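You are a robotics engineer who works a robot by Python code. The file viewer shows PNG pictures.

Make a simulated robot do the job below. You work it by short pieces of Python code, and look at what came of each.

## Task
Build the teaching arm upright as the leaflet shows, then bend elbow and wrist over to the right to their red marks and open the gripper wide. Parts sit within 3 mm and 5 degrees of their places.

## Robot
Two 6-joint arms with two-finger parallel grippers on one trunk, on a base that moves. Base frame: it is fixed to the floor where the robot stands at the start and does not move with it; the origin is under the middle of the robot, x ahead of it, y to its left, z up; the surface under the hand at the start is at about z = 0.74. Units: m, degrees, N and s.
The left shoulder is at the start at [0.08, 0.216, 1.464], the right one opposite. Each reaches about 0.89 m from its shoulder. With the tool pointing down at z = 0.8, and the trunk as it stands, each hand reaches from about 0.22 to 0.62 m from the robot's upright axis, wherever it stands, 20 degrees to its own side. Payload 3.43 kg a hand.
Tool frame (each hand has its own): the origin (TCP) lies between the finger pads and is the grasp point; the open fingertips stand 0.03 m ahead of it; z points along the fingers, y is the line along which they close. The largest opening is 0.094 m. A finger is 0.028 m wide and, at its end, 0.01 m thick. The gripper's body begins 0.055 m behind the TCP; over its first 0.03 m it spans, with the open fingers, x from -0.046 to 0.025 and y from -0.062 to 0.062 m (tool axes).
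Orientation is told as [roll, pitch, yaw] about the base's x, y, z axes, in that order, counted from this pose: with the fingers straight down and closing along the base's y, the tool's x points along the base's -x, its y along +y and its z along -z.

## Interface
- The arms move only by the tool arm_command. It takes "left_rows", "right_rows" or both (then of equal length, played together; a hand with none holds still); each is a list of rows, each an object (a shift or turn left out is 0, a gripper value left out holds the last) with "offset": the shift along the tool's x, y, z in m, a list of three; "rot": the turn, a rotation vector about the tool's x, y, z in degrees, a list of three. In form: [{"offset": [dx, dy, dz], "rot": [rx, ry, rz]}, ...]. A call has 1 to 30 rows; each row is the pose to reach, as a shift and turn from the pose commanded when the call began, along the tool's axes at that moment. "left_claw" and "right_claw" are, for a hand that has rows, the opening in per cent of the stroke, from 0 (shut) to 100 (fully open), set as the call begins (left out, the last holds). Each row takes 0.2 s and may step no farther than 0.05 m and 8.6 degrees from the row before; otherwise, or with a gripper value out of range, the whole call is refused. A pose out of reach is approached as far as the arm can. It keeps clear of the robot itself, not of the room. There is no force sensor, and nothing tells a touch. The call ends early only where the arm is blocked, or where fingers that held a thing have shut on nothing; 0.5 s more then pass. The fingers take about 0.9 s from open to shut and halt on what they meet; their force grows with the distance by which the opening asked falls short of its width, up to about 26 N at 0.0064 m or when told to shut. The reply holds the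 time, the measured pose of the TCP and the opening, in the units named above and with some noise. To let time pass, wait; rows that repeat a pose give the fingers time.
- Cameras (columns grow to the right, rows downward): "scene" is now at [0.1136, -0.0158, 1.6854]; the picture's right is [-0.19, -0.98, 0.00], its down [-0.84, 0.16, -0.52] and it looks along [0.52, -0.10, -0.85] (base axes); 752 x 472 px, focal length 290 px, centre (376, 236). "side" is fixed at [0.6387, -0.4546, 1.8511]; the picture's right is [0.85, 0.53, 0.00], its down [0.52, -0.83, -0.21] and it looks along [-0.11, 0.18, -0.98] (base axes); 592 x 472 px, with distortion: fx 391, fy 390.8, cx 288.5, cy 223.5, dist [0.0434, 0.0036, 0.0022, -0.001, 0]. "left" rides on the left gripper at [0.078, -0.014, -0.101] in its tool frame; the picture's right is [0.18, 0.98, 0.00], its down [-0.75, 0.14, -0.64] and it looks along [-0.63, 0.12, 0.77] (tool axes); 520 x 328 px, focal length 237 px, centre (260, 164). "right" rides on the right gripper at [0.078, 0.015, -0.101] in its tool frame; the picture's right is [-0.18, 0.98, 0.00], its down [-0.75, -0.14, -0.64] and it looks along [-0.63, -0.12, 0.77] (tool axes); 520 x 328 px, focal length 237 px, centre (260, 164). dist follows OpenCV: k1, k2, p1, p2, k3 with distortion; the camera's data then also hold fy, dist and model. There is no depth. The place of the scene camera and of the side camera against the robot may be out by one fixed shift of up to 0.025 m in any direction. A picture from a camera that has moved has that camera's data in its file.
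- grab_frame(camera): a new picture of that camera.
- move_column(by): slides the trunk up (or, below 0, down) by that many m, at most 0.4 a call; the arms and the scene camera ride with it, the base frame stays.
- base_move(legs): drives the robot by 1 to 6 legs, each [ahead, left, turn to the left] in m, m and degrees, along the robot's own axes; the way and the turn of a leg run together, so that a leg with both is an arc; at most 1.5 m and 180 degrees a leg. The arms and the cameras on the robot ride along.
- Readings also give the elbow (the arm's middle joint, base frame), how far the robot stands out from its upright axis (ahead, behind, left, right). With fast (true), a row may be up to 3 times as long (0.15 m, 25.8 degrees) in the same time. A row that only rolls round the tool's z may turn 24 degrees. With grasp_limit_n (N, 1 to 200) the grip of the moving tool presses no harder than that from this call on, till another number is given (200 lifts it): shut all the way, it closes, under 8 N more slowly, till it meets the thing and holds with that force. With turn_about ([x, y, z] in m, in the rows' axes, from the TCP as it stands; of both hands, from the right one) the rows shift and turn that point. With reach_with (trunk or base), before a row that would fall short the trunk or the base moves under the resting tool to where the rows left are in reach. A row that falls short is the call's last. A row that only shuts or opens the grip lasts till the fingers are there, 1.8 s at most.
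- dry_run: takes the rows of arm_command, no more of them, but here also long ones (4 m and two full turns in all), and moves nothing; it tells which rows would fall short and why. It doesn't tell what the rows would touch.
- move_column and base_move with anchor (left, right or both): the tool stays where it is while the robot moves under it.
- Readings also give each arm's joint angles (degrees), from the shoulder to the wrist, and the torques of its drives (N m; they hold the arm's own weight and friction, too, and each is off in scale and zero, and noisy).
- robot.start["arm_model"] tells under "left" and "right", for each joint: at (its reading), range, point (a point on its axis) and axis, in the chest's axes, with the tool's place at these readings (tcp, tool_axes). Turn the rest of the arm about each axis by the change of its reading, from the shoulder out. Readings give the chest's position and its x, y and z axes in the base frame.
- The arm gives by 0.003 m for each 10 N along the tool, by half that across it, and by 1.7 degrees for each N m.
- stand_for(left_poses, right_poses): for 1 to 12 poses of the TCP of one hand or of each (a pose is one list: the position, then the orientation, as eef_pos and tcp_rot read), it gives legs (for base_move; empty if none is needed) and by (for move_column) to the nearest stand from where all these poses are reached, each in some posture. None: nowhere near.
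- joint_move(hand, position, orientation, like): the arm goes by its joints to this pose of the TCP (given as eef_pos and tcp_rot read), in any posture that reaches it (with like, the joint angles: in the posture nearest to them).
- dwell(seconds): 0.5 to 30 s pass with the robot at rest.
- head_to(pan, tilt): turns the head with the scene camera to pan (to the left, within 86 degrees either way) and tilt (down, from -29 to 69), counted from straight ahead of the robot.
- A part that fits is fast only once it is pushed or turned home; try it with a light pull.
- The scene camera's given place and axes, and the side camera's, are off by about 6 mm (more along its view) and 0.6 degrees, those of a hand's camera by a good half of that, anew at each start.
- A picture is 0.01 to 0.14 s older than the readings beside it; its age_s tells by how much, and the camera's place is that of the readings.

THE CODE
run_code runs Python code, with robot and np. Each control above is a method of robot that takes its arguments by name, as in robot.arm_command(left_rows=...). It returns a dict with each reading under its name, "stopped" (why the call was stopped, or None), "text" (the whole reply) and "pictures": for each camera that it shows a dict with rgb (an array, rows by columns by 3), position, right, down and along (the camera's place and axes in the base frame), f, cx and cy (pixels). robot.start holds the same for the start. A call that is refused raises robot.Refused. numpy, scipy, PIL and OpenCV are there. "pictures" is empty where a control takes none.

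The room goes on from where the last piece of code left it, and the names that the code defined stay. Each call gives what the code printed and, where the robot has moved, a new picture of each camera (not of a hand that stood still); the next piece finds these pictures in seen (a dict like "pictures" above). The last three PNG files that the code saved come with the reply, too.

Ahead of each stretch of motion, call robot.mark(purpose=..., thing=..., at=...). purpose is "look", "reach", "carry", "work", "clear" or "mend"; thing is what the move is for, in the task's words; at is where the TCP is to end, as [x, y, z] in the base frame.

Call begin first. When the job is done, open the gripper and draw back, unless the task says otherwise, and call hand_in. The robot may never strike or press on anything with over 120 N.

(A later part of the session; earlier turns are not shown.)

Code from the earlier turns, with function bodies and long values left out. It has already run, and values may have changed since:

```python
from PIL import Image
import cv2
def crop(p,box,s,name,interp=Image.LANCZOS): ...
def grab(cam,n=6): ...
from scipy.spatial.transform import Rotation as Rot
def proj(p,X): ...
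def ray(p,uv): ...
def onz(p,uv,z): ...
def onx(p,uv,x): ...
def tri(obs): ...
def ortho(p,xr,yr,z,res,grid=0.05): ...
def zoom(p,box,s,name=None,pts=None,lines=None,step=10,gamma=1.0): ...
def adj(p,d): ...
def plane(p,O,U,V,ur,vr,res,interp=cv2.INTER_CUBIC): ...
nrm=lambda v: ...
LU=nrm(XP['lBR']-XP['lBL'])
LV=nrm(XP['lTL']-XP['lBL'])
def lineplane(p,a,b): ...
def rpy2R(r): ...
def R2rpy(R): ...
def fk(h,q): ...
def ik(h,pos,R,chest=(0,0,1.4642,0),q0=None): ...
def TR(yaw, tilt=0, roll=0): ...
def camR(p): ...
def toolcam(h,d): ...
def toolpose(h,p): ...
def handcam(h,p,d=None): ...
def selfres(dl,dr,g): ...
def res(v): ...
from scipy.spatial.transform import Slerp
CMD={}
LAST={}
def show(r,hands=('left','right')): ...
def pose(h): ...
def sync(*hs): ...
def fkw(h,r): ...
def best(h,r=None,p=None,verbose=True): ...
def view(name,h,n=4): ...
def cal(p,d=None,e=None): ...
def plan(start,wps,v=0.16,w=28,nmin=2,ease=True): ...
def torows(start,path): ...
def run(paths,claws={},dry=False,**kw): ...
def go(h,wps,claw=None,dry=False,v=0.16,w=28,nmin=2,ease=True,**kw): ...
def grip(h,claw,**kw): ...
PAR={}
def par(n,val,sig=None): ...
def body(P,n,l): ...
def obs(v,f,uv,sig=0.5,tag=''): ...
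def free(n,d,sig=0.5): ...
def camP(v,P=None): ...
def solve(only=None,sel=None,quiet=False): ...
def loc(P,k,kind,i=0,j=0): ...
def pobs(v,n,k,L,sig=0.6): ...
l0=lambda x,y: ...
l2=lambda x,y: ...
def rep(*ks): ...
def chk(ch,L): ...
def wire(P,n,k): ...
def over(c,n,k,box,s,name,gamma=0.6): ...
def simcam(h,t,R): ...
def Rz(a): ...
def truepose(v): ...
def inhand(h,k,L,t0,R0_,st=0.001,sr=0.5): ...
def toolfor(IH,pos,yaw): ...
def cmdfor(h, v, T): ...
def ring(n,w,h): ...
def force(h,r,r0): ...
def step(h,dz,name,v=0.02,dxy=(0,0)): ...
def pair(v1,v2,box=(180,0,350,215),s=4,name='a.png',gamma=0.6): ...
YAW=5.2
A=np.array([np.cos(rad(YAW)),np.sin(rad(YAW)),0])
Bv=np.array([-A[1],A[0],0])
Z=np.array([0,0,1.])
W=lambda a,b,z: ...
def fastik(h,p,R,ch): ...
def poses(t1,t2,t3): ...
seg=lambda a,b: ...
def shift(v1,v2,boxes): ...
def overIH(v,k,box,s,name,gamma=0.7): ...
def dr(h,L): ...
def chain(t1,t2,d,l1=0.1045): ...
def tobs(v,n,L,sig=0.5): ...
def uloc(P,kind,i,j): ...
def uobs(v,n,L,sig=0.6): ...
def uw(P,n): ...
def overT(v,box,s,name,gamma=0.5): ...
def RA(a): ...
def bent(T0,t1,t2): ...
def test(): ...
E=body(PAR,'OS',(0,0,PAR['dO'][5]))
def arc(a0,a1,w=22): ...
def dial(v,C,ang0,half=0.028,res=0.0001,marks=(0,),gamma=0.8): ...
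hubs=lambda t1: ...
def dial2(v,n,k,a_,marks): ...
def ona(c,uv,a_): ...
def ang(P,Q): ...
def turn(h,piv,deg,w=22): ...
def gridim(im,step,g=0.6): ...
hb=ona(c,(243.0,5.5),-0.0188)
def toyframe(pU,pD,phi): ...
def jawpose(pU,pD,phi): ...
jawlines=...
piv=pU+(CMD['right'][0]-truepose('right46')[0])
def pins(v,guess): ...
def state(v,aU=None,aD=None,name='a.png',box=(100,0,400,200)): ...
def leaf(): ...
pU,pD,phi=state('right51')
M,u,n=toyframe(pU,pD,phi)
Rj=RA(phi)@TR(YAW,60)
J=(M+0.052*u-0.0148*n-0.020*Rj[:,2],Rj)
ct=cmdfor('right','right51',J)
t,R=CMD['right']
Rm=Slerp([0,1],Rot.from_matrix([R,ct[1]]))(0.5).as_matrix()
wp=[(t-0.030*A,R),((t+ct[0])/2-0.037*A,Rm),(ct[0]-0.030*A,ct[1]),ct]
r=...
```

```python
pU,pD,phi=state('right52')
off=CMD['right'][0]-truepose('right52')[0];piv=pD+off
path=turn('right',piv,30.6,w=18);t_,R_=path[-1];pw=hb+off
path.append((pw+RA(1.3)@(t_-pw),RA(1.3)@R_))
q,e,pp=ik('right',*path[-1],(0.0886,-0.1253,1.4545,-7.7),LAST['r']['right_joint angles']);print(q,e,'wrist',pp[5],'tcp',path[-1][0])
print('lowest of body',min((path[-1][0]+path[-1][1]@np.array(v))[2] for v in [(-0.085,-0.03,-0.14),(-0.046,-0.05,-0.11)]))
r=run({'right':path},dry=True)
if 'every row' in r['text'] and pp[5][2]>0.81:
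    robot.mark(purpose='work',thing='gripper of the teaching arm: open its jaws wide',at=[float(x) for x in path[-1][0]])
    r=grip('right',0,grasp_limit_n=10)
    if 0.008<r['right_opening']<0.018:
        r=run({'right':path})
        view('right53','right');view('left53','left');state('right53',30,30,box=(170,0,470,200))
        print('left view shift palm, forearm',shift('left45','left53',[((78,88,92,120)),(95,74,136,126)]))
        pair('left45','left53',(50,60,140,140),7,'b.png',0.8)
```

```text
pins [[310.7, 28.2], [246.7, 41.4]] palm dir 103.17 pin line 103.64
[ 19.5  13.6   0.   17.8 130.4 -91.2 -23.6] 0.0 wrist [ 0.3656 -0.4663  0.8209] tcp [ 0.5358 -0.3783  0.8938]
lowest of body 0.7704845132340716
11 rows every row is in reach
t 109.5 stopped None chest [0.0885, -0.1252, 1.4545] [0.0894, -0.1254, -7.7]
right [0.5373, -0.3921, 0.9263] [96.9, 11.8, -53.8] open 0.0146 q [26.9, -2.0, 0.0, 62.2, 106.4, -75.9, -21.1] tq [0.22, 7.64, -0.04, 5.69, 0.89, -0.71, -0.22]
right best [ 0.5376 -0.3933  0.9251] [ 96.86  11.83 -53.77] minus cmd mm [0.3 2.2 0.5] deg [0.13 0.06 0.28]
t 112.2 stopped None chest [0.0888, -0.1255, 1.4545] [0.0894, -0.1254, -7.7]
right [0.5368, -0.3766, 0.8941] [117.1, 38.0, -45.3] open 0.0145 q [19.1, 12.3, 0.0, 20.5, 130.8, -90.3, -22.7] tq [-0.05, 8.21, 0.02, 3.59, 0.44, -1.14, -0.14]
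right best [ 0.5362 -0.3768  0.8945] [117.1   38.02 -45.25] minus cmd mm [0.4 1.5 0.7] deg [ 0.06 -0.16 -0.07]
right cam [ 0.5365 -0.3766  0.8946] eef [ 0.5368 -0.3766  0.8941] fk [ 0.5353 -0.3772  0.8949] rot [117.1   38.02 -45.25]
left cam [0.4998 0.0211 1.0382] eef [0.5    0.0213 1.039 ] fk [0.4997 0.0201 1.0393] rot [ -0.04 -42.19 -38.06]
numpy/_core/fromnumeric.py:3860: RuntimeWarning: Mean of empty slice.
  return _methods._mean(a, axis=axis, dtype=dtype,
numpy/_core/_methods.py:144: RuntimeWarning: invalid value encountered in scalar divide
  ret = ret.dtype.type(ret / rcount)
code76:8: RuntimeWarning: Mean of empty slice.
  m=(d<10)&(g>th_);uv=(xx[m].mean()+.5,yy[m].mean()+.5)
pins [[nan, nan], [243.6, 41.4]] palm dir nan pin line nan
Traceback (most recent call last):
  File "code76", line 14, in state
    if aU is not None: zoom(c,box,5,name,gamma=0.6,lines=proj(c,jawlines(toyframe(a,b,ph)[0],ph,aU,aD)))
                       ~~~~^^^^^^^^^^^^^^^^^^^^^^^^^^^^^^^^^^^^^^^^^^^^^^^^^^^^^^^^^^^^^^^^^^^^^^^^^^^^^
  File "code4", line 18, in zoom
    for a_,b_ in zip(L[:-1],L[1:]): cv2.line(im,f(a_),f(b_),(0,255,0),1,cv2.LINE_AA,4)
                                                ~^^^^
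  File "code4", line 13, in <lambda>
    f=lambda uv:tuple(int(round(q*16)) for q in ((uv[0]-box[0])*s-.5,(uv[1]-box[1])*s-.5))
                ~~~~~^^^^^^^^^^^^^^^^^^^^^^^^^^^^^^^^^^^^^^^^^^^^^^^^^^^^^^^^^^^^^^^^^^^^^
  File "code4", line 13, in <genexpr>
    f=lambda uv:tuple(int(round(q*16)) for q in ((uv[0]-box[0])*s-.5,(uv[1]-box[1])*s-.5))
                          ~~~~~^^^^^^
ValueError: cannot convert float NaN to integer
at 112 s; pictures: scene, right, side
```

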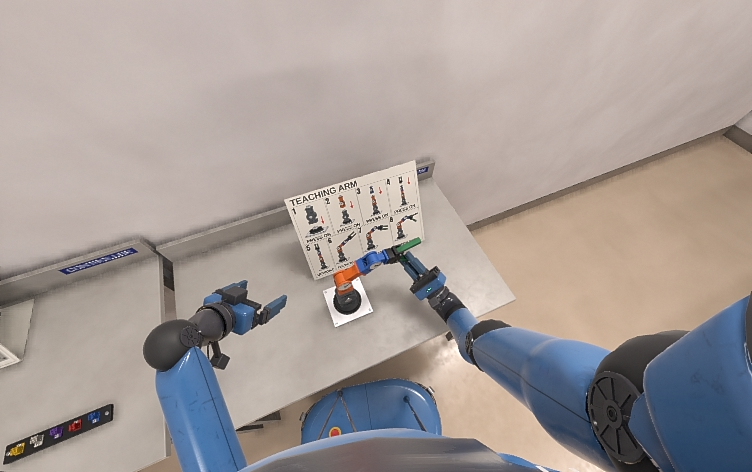

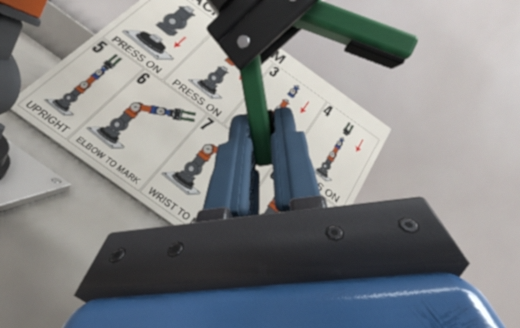

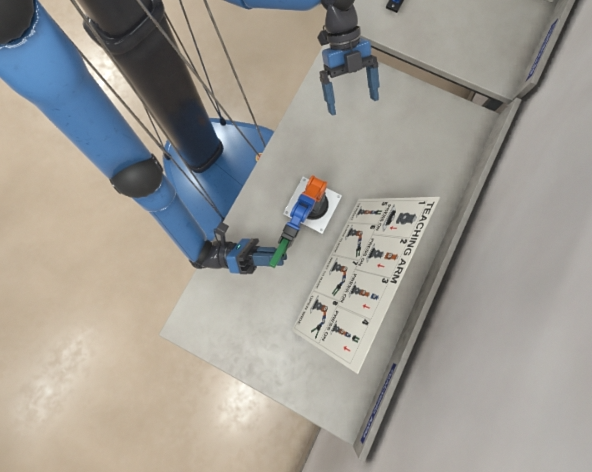

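```python
c=camP('right53');b=ona(c,(243.6,41.4),-0.0141)
ph=ang(b,hb)[0]-np.degrees(np.arctan2(0.016,0.0748));print('palm dir',ph)
M=b+0.0141*A+0.016*(RA(ph)@Bv)
zoom(c,(190,0,440,190),5,'a.png',gamma=0.6,lines=proj(c,jawlines(M,ph,30,30)))
print('left view shift palm, forearm',shift('left45','left53',[((78,88,92,120)),(95,74,136,126)]))
pair('left45','left53',(50,60,140,140),7,'b.png',0.8)
```

```text
palm dir 105.05692144619404
left view shift palm, forearm [(-0.24, 0.01, 0.97), (-0.19, 0.12, 0.96)]
at 112 s; pictures: a.png, b.png
```

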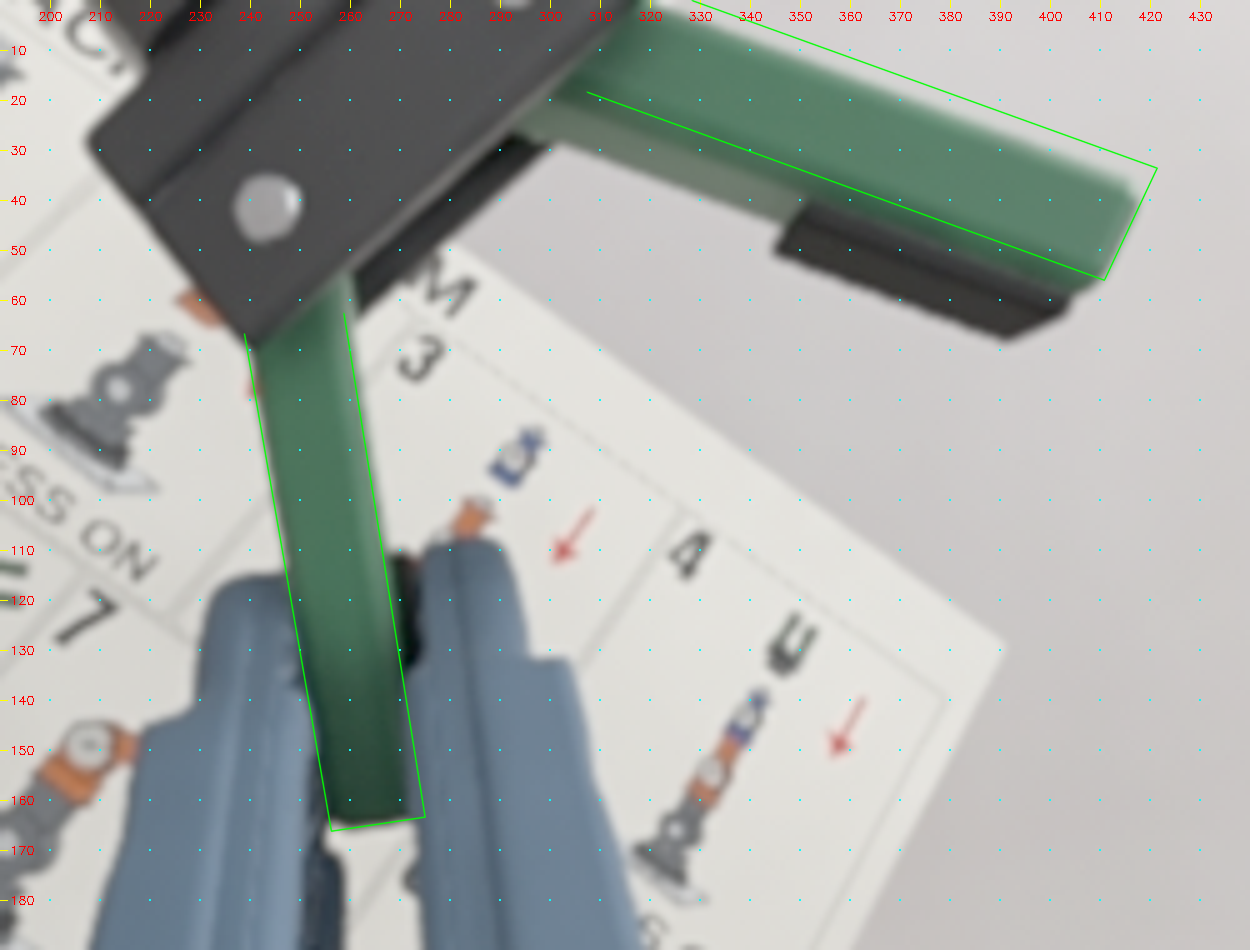

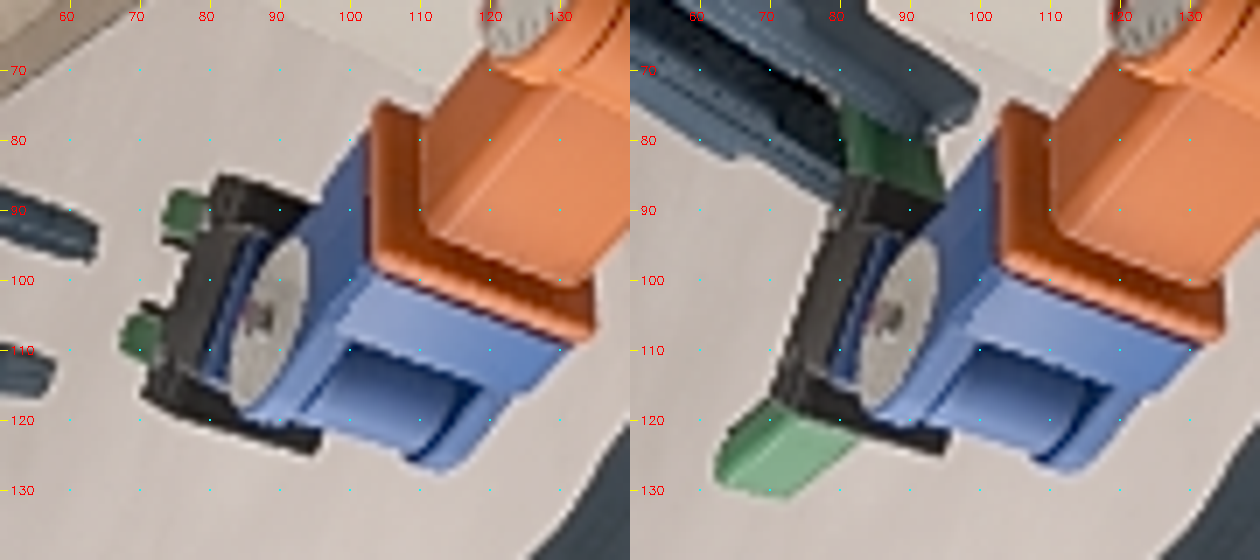

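```python
def choose():
    tg=np.vstack([E-0.02*A,hb,M,jawlines(M,ph,30,30)[:,1]])
    for a_,b_,z_,yaw,tl,rl in [(-0.11,-0.13,1.0,5,30,0),(-0.11,-0.14,1.0,5,30,30),(-0.11,-0.16,0.98,5,40,45),(-0.11,-0.14,0.98,5,45,60),(-0.10,-0.13,1.02,5,35,15)]:
        p=W(a_,b_,z_);R_=TR(yaw,tl,rl);q,e,pp=ik('right',p,R_,(0.0886,-0.1253,1.4545,-7.7),[0,-20,0,120,20,-70,0])
        print((a_,b_,z_,tl,rl),q,e,np.round(proj(simcam('right',p,R_),tg)).tolist())
        dr('right',[(CMD['right'][0]-0.04*A,CMD['right'][1]),(W(-0.085,-0.20,0.93),TR(YAW,52,100)),(p,R_)])
choose()
```

```text
(-0.11, -0.13, 1.0, 30, 0) [-15.6 -24.    0.  133.1  -1.5 -79.1   2.8] 0.0 [[408.0, 93.0], [319.0, 159.0], [246.0, 158.0], [183.0, 200.0], [201.0, 114.0]]
every row is in reach
(-0.11, -0.14, 1.0, 30, 30) [ 11.4 -21.5   0.  127.1  36.9 -86.1 -11.9] 0.0 [[341.0, 54.0], [304.0, 140.0], [237.0, 175.0], [199.0, 246.0], [172.0, 158.0]]
every row is in reach
(-0.11, -0.16, 0.98, 40, 45) [ 25.  -22.6   0.  116.6  56.1 -82.  -22.7] 0.0 [[328.0, 11.0], [316.0, 113.0], [257.0, 165.0], [243.0, 243.0], [184.0, 166.0]]
right hand would fall short: row 3 (row 3: the arm would meet the robot's body; short by 0.03 m and 25.0 degrees; the last pose is in reach with the trunk moved by -0.1 m; with reach_with the robot looks for a place from which the rows are in reach)
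(-0.11, -0.14, 0.98, 45, 60) [ 26.1 -24.2   0.  110.6  69.6 -79.2 -21.9] 0.0 [[273.0, 9.0], [289.0, 116.0], [245.0, 180.0], [252.0, 260.0], [174.0, 200.0]]
right hand would fall short: row 3 (row 3: the arm would meet the robot's body; short by 0.04 m and 20.0 degrees; the last pose is in reach with the trunk moved by -0.2 m; with reach_with the robot looks for a place from which the rows are in reach)
(-0.1, -0.13, 1.02, 35, 15) [ -2.9 -24.2   0.  134.1  18.4 -76.8  -3.9] 0.0 [[365.0, 35.0], [298.0, 119.0], [226.0, 139.0], [173.0, 197.0], [168.0, 107.0]]
every row is in reach
at 112 s; pictures: scene, side
```

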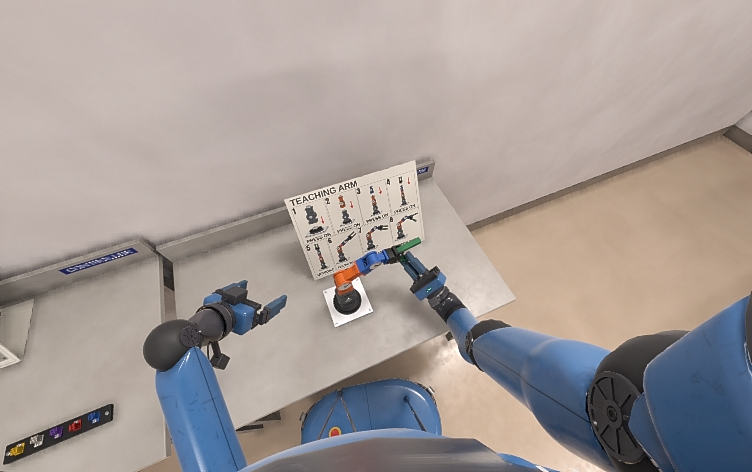

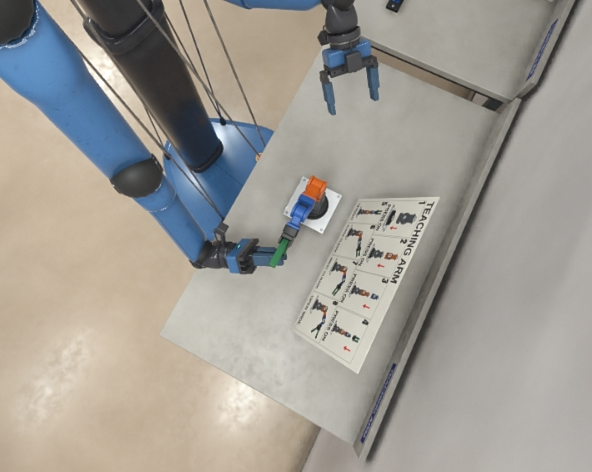

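```python
t,R=CMD['right'];fin=(W(-0.128,-0.135,1.005),TR(YAW,25,25))
w1=[(t-0.04*A+[0,0,0.001],R)];w2=[(W(-0.08,-0.195,0.93),TR(YAW,48,100)),fin]
ok=dr('right',w1+w2);print(np.round(proj(simcam('right',*fin),np.vstack([E-0.02*A,hb,M]))))
if ok:
    robot.mark(purpose='clear',thing='teaching arm',at=[float(x) for x in fin[0]])
    r=grip('right',32,grasp_limit_n=200)
    if r['right_opening']>0.024:
        r=go('right',w1,v=0.08)
        r=go('right',w2,claw=100,w=36)
        c=view('right54','right',8);view('left54','left');view('side54','side');view('scene54','scene')
        im=plane(c,E-0.016*A,-Bv,Z,(-0.05,0.26),(-0.10,0.11),0.00022);Image.fromarray((255*(im/255.)**0.7).astype(np.uint8)).save('a.png')
        Image.fromarray(np.hstack([dial('right54',E-0.02*A,0,marks=(0,60)),dial('right54',hb+0.002*A,60,marks=(0,45))])).save('b.png')
        pair('left45','left54',(50,0,200,140),5,'c.png',0.8)
```

```text
every row is in reach
[[344.  83.]
 [303. 159.]
 [238. 186.]]
t 113.0 stopped None chest [0.0882, -0.1251, 1.4545] [0.0894, -0.1254, -7.7]
right [0.5344, -0.3756, 0.8949] [117.1, 38.0, -45.3] open 0.0293 q [19.2, 12.1, 0.0, 20.8, 130.8, -90.3, -22.6] tq [0.64, 9.18, 0.04, 3.91, 0.5, -1.06, -0.1]
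right best [ 0.5346 -0.3767  0.8946] [117.12  38.01 -45.33] minus cmd mm [-1.2  1.6  0.8] deg [ 0.06 -0.17 -0.16]
t 114.4 stopped None chest [0.0883, -0.1251, 1.4545] [0.0894, -0.1254, -7.7]
right [0.4965, -0.3803, 0.894] [117.1, 38.0, -45.4] open 0.0293 q [24.8, 3.0, 0.0, 34.9, 126.2, -89.7, -16.7] tq [-0.1, 7.4, -0.04, 4.05, 0.75, -1.12, -0.13]
right best [ 0.4959 -0.3812  0.8941] [117.07  38.   -45.33] minus cmd mm [-0.1  0.8 -0.7] deg [ 0.03 -0.15 -0.12]
t 118.6 stopped None chest [0.0884, -0.1252, 1.4545] [0.0894, -0.1254, -7.7]
right [0.4196, -0.3189, 1.0058] [27.0, -22.4, -5.7] open 0.0938 q [7.7, -22.0, 0.0, 131.2, 30.3, -91.4, -9.5] tq [0.22, 2.23, -0.03, 7.59, 0.57, 0.14, -0.06]
right best [ 0.4202 -0.3199  1.0058] [ 27.01 -22.51  -5.85] minus cmd mm [0.2 0.1 0.8] deg [-0.2   0.03  0.01]
right cam [ 0.4209 -0.3203  1.006 ] eef [ 0.4196 -0.3189  1.0058] fk [ 0.4203 -0.3207  1.0057] rot [ 27.01 -22.51  -5.85]
left cam [0.4996 0.0214 1.0383] eef [0.4997 0.0216 1.0391] fk [0.4994 0.0204 1.0394] rot [ -0.04 -42.21 -38.06]
at 119 s; pictures: scene, right, side, a.png, b.png, c.png
```

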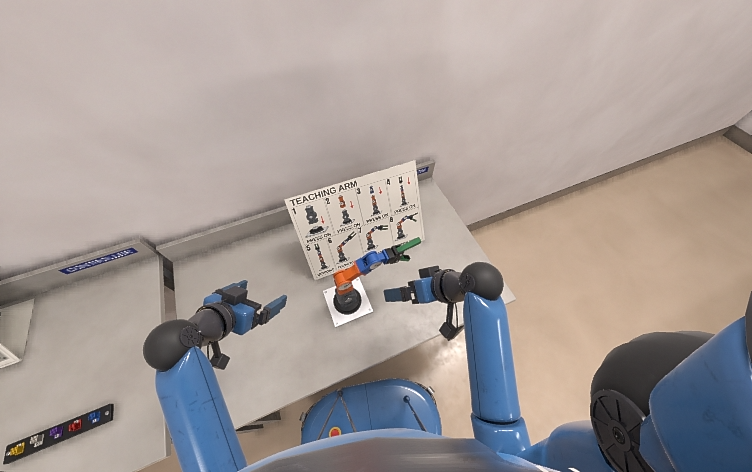

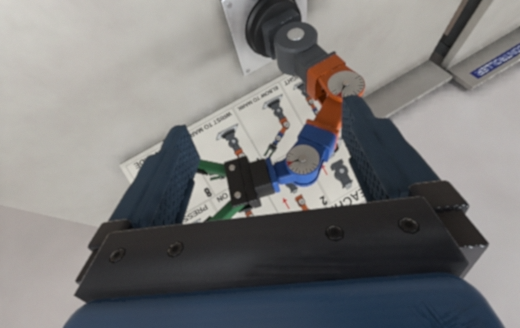

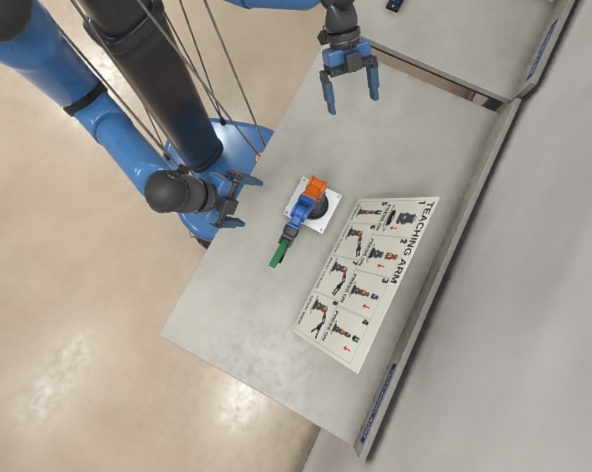

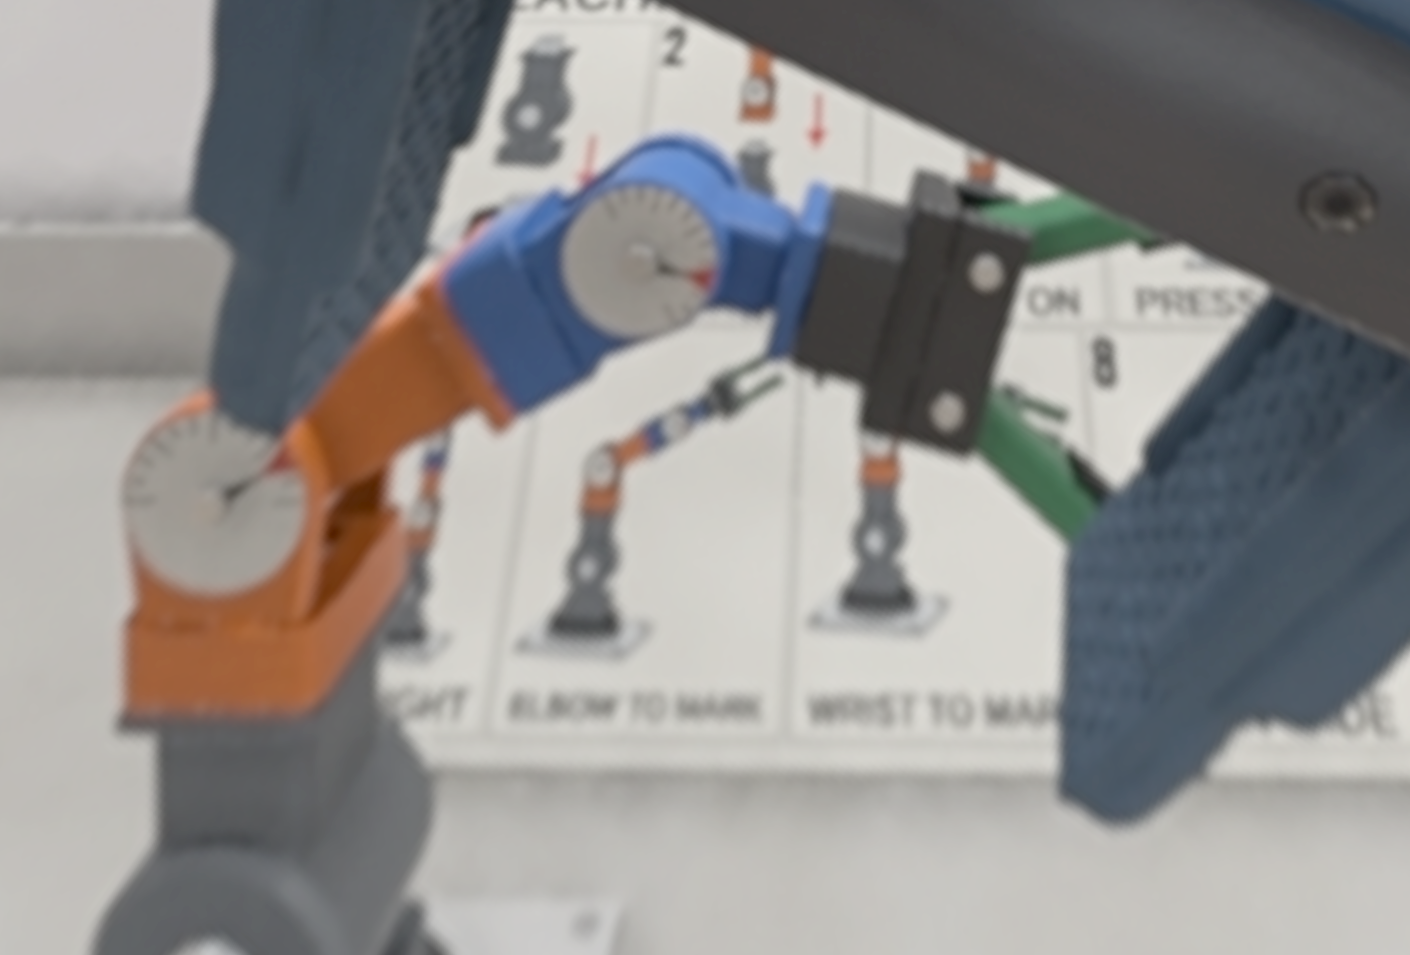

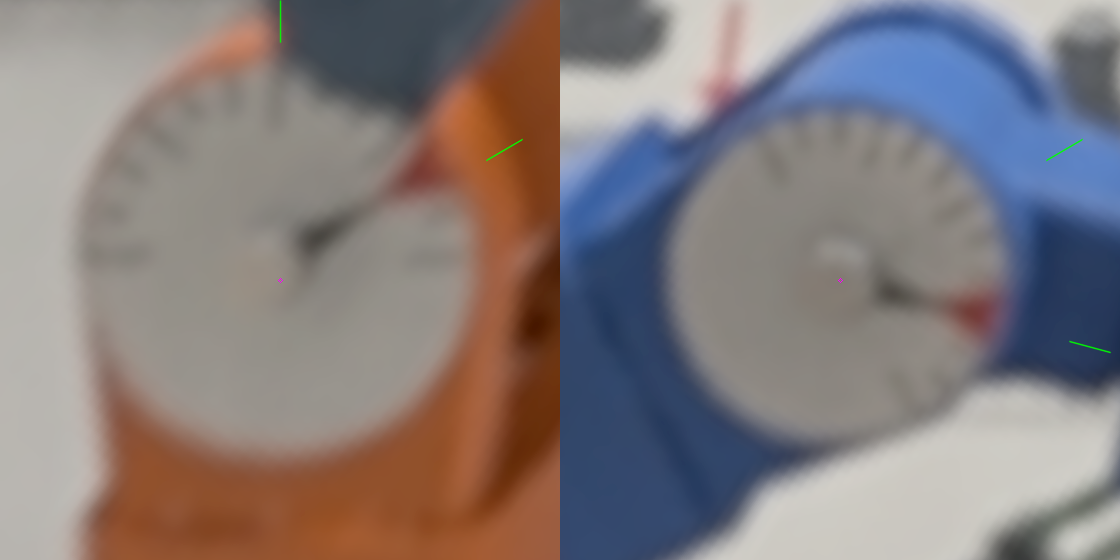

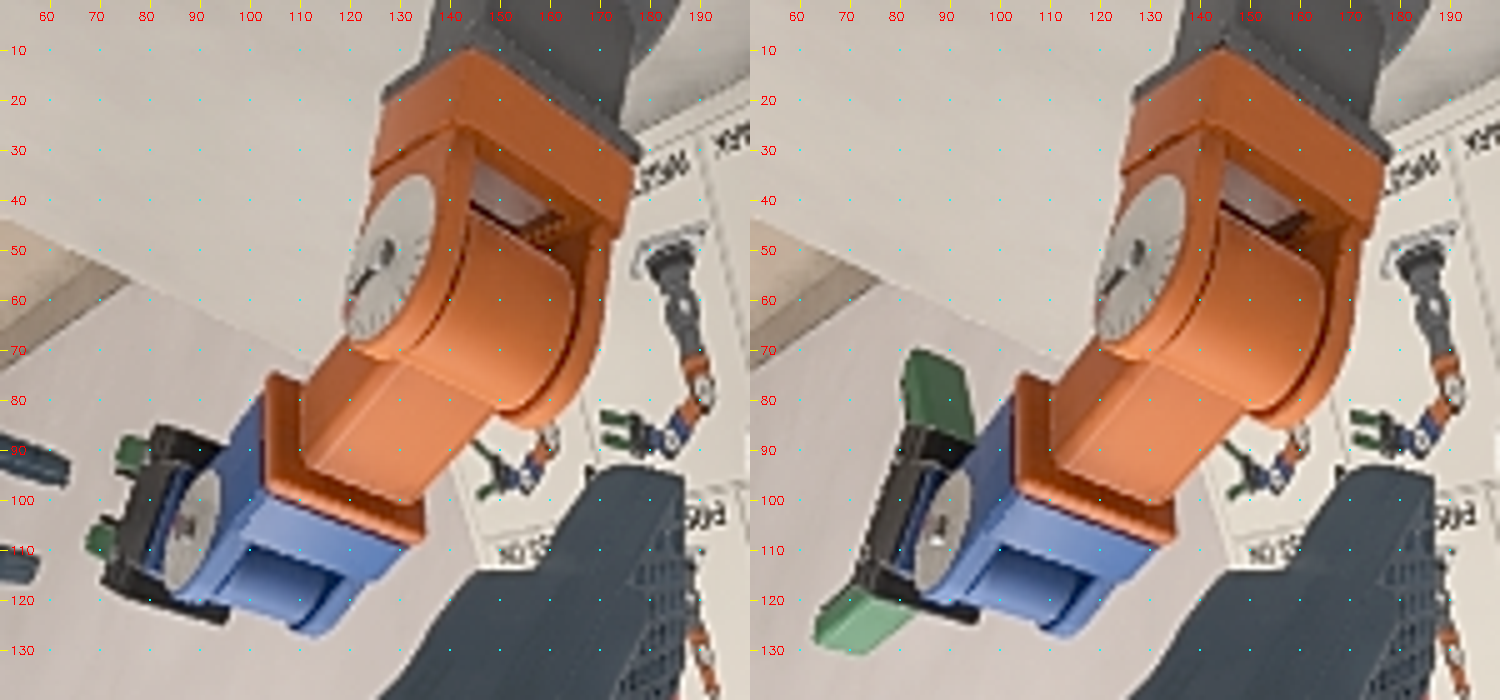

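```python
c=camP('right54');a=zoom(c,(170,130,300,235),6,gamma=0.7,lines=proj(c,jawlines(M,ph,30,30)))
c=camP('left54');b=zoom(c,(50,50,130,155),6,gamma=0.8,lines=proj(c,jawlines(M,ph,30,30)))
Image.fromarray(np.hstack([a,b])).save('a.png')
print('leaflet shift px',shift('side0','side54',[(350,230,420,300),(315,310,365,355)]),'plate',shift('side0','side54',[(315,215,340,240)]))
print('arm since release',shift('left53','left54',[(78,95,92,120),(95,80,136,126),(60,115,82,134)]))
```

```text
leaflet shift px [(-0.01, 0.0, 0.99), (0.01, 0.0, 0.99)] plate [(0.03, 0.01, 1.0)]
arm since release [(0.44, -0.05, 0.97), (0.31, 0.0, 0.99), (0.43, -0.19, 0.98)]
at 119 s; pictures: a.png
```

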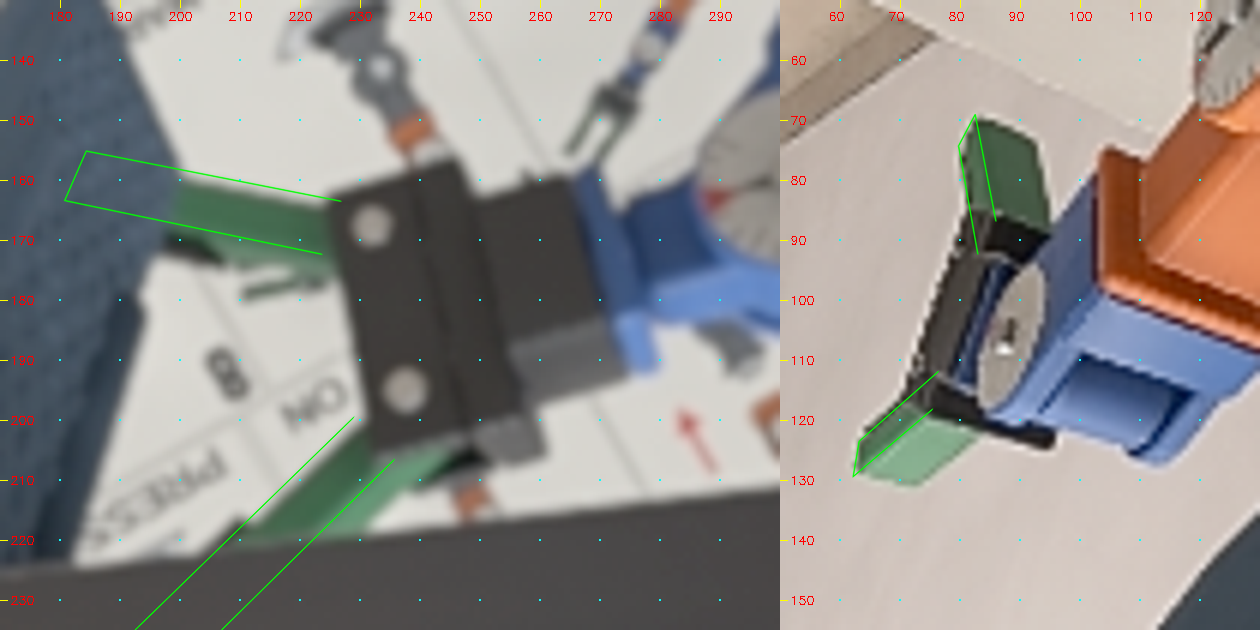

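Request:
hand_in()

```text
Handed in.
```

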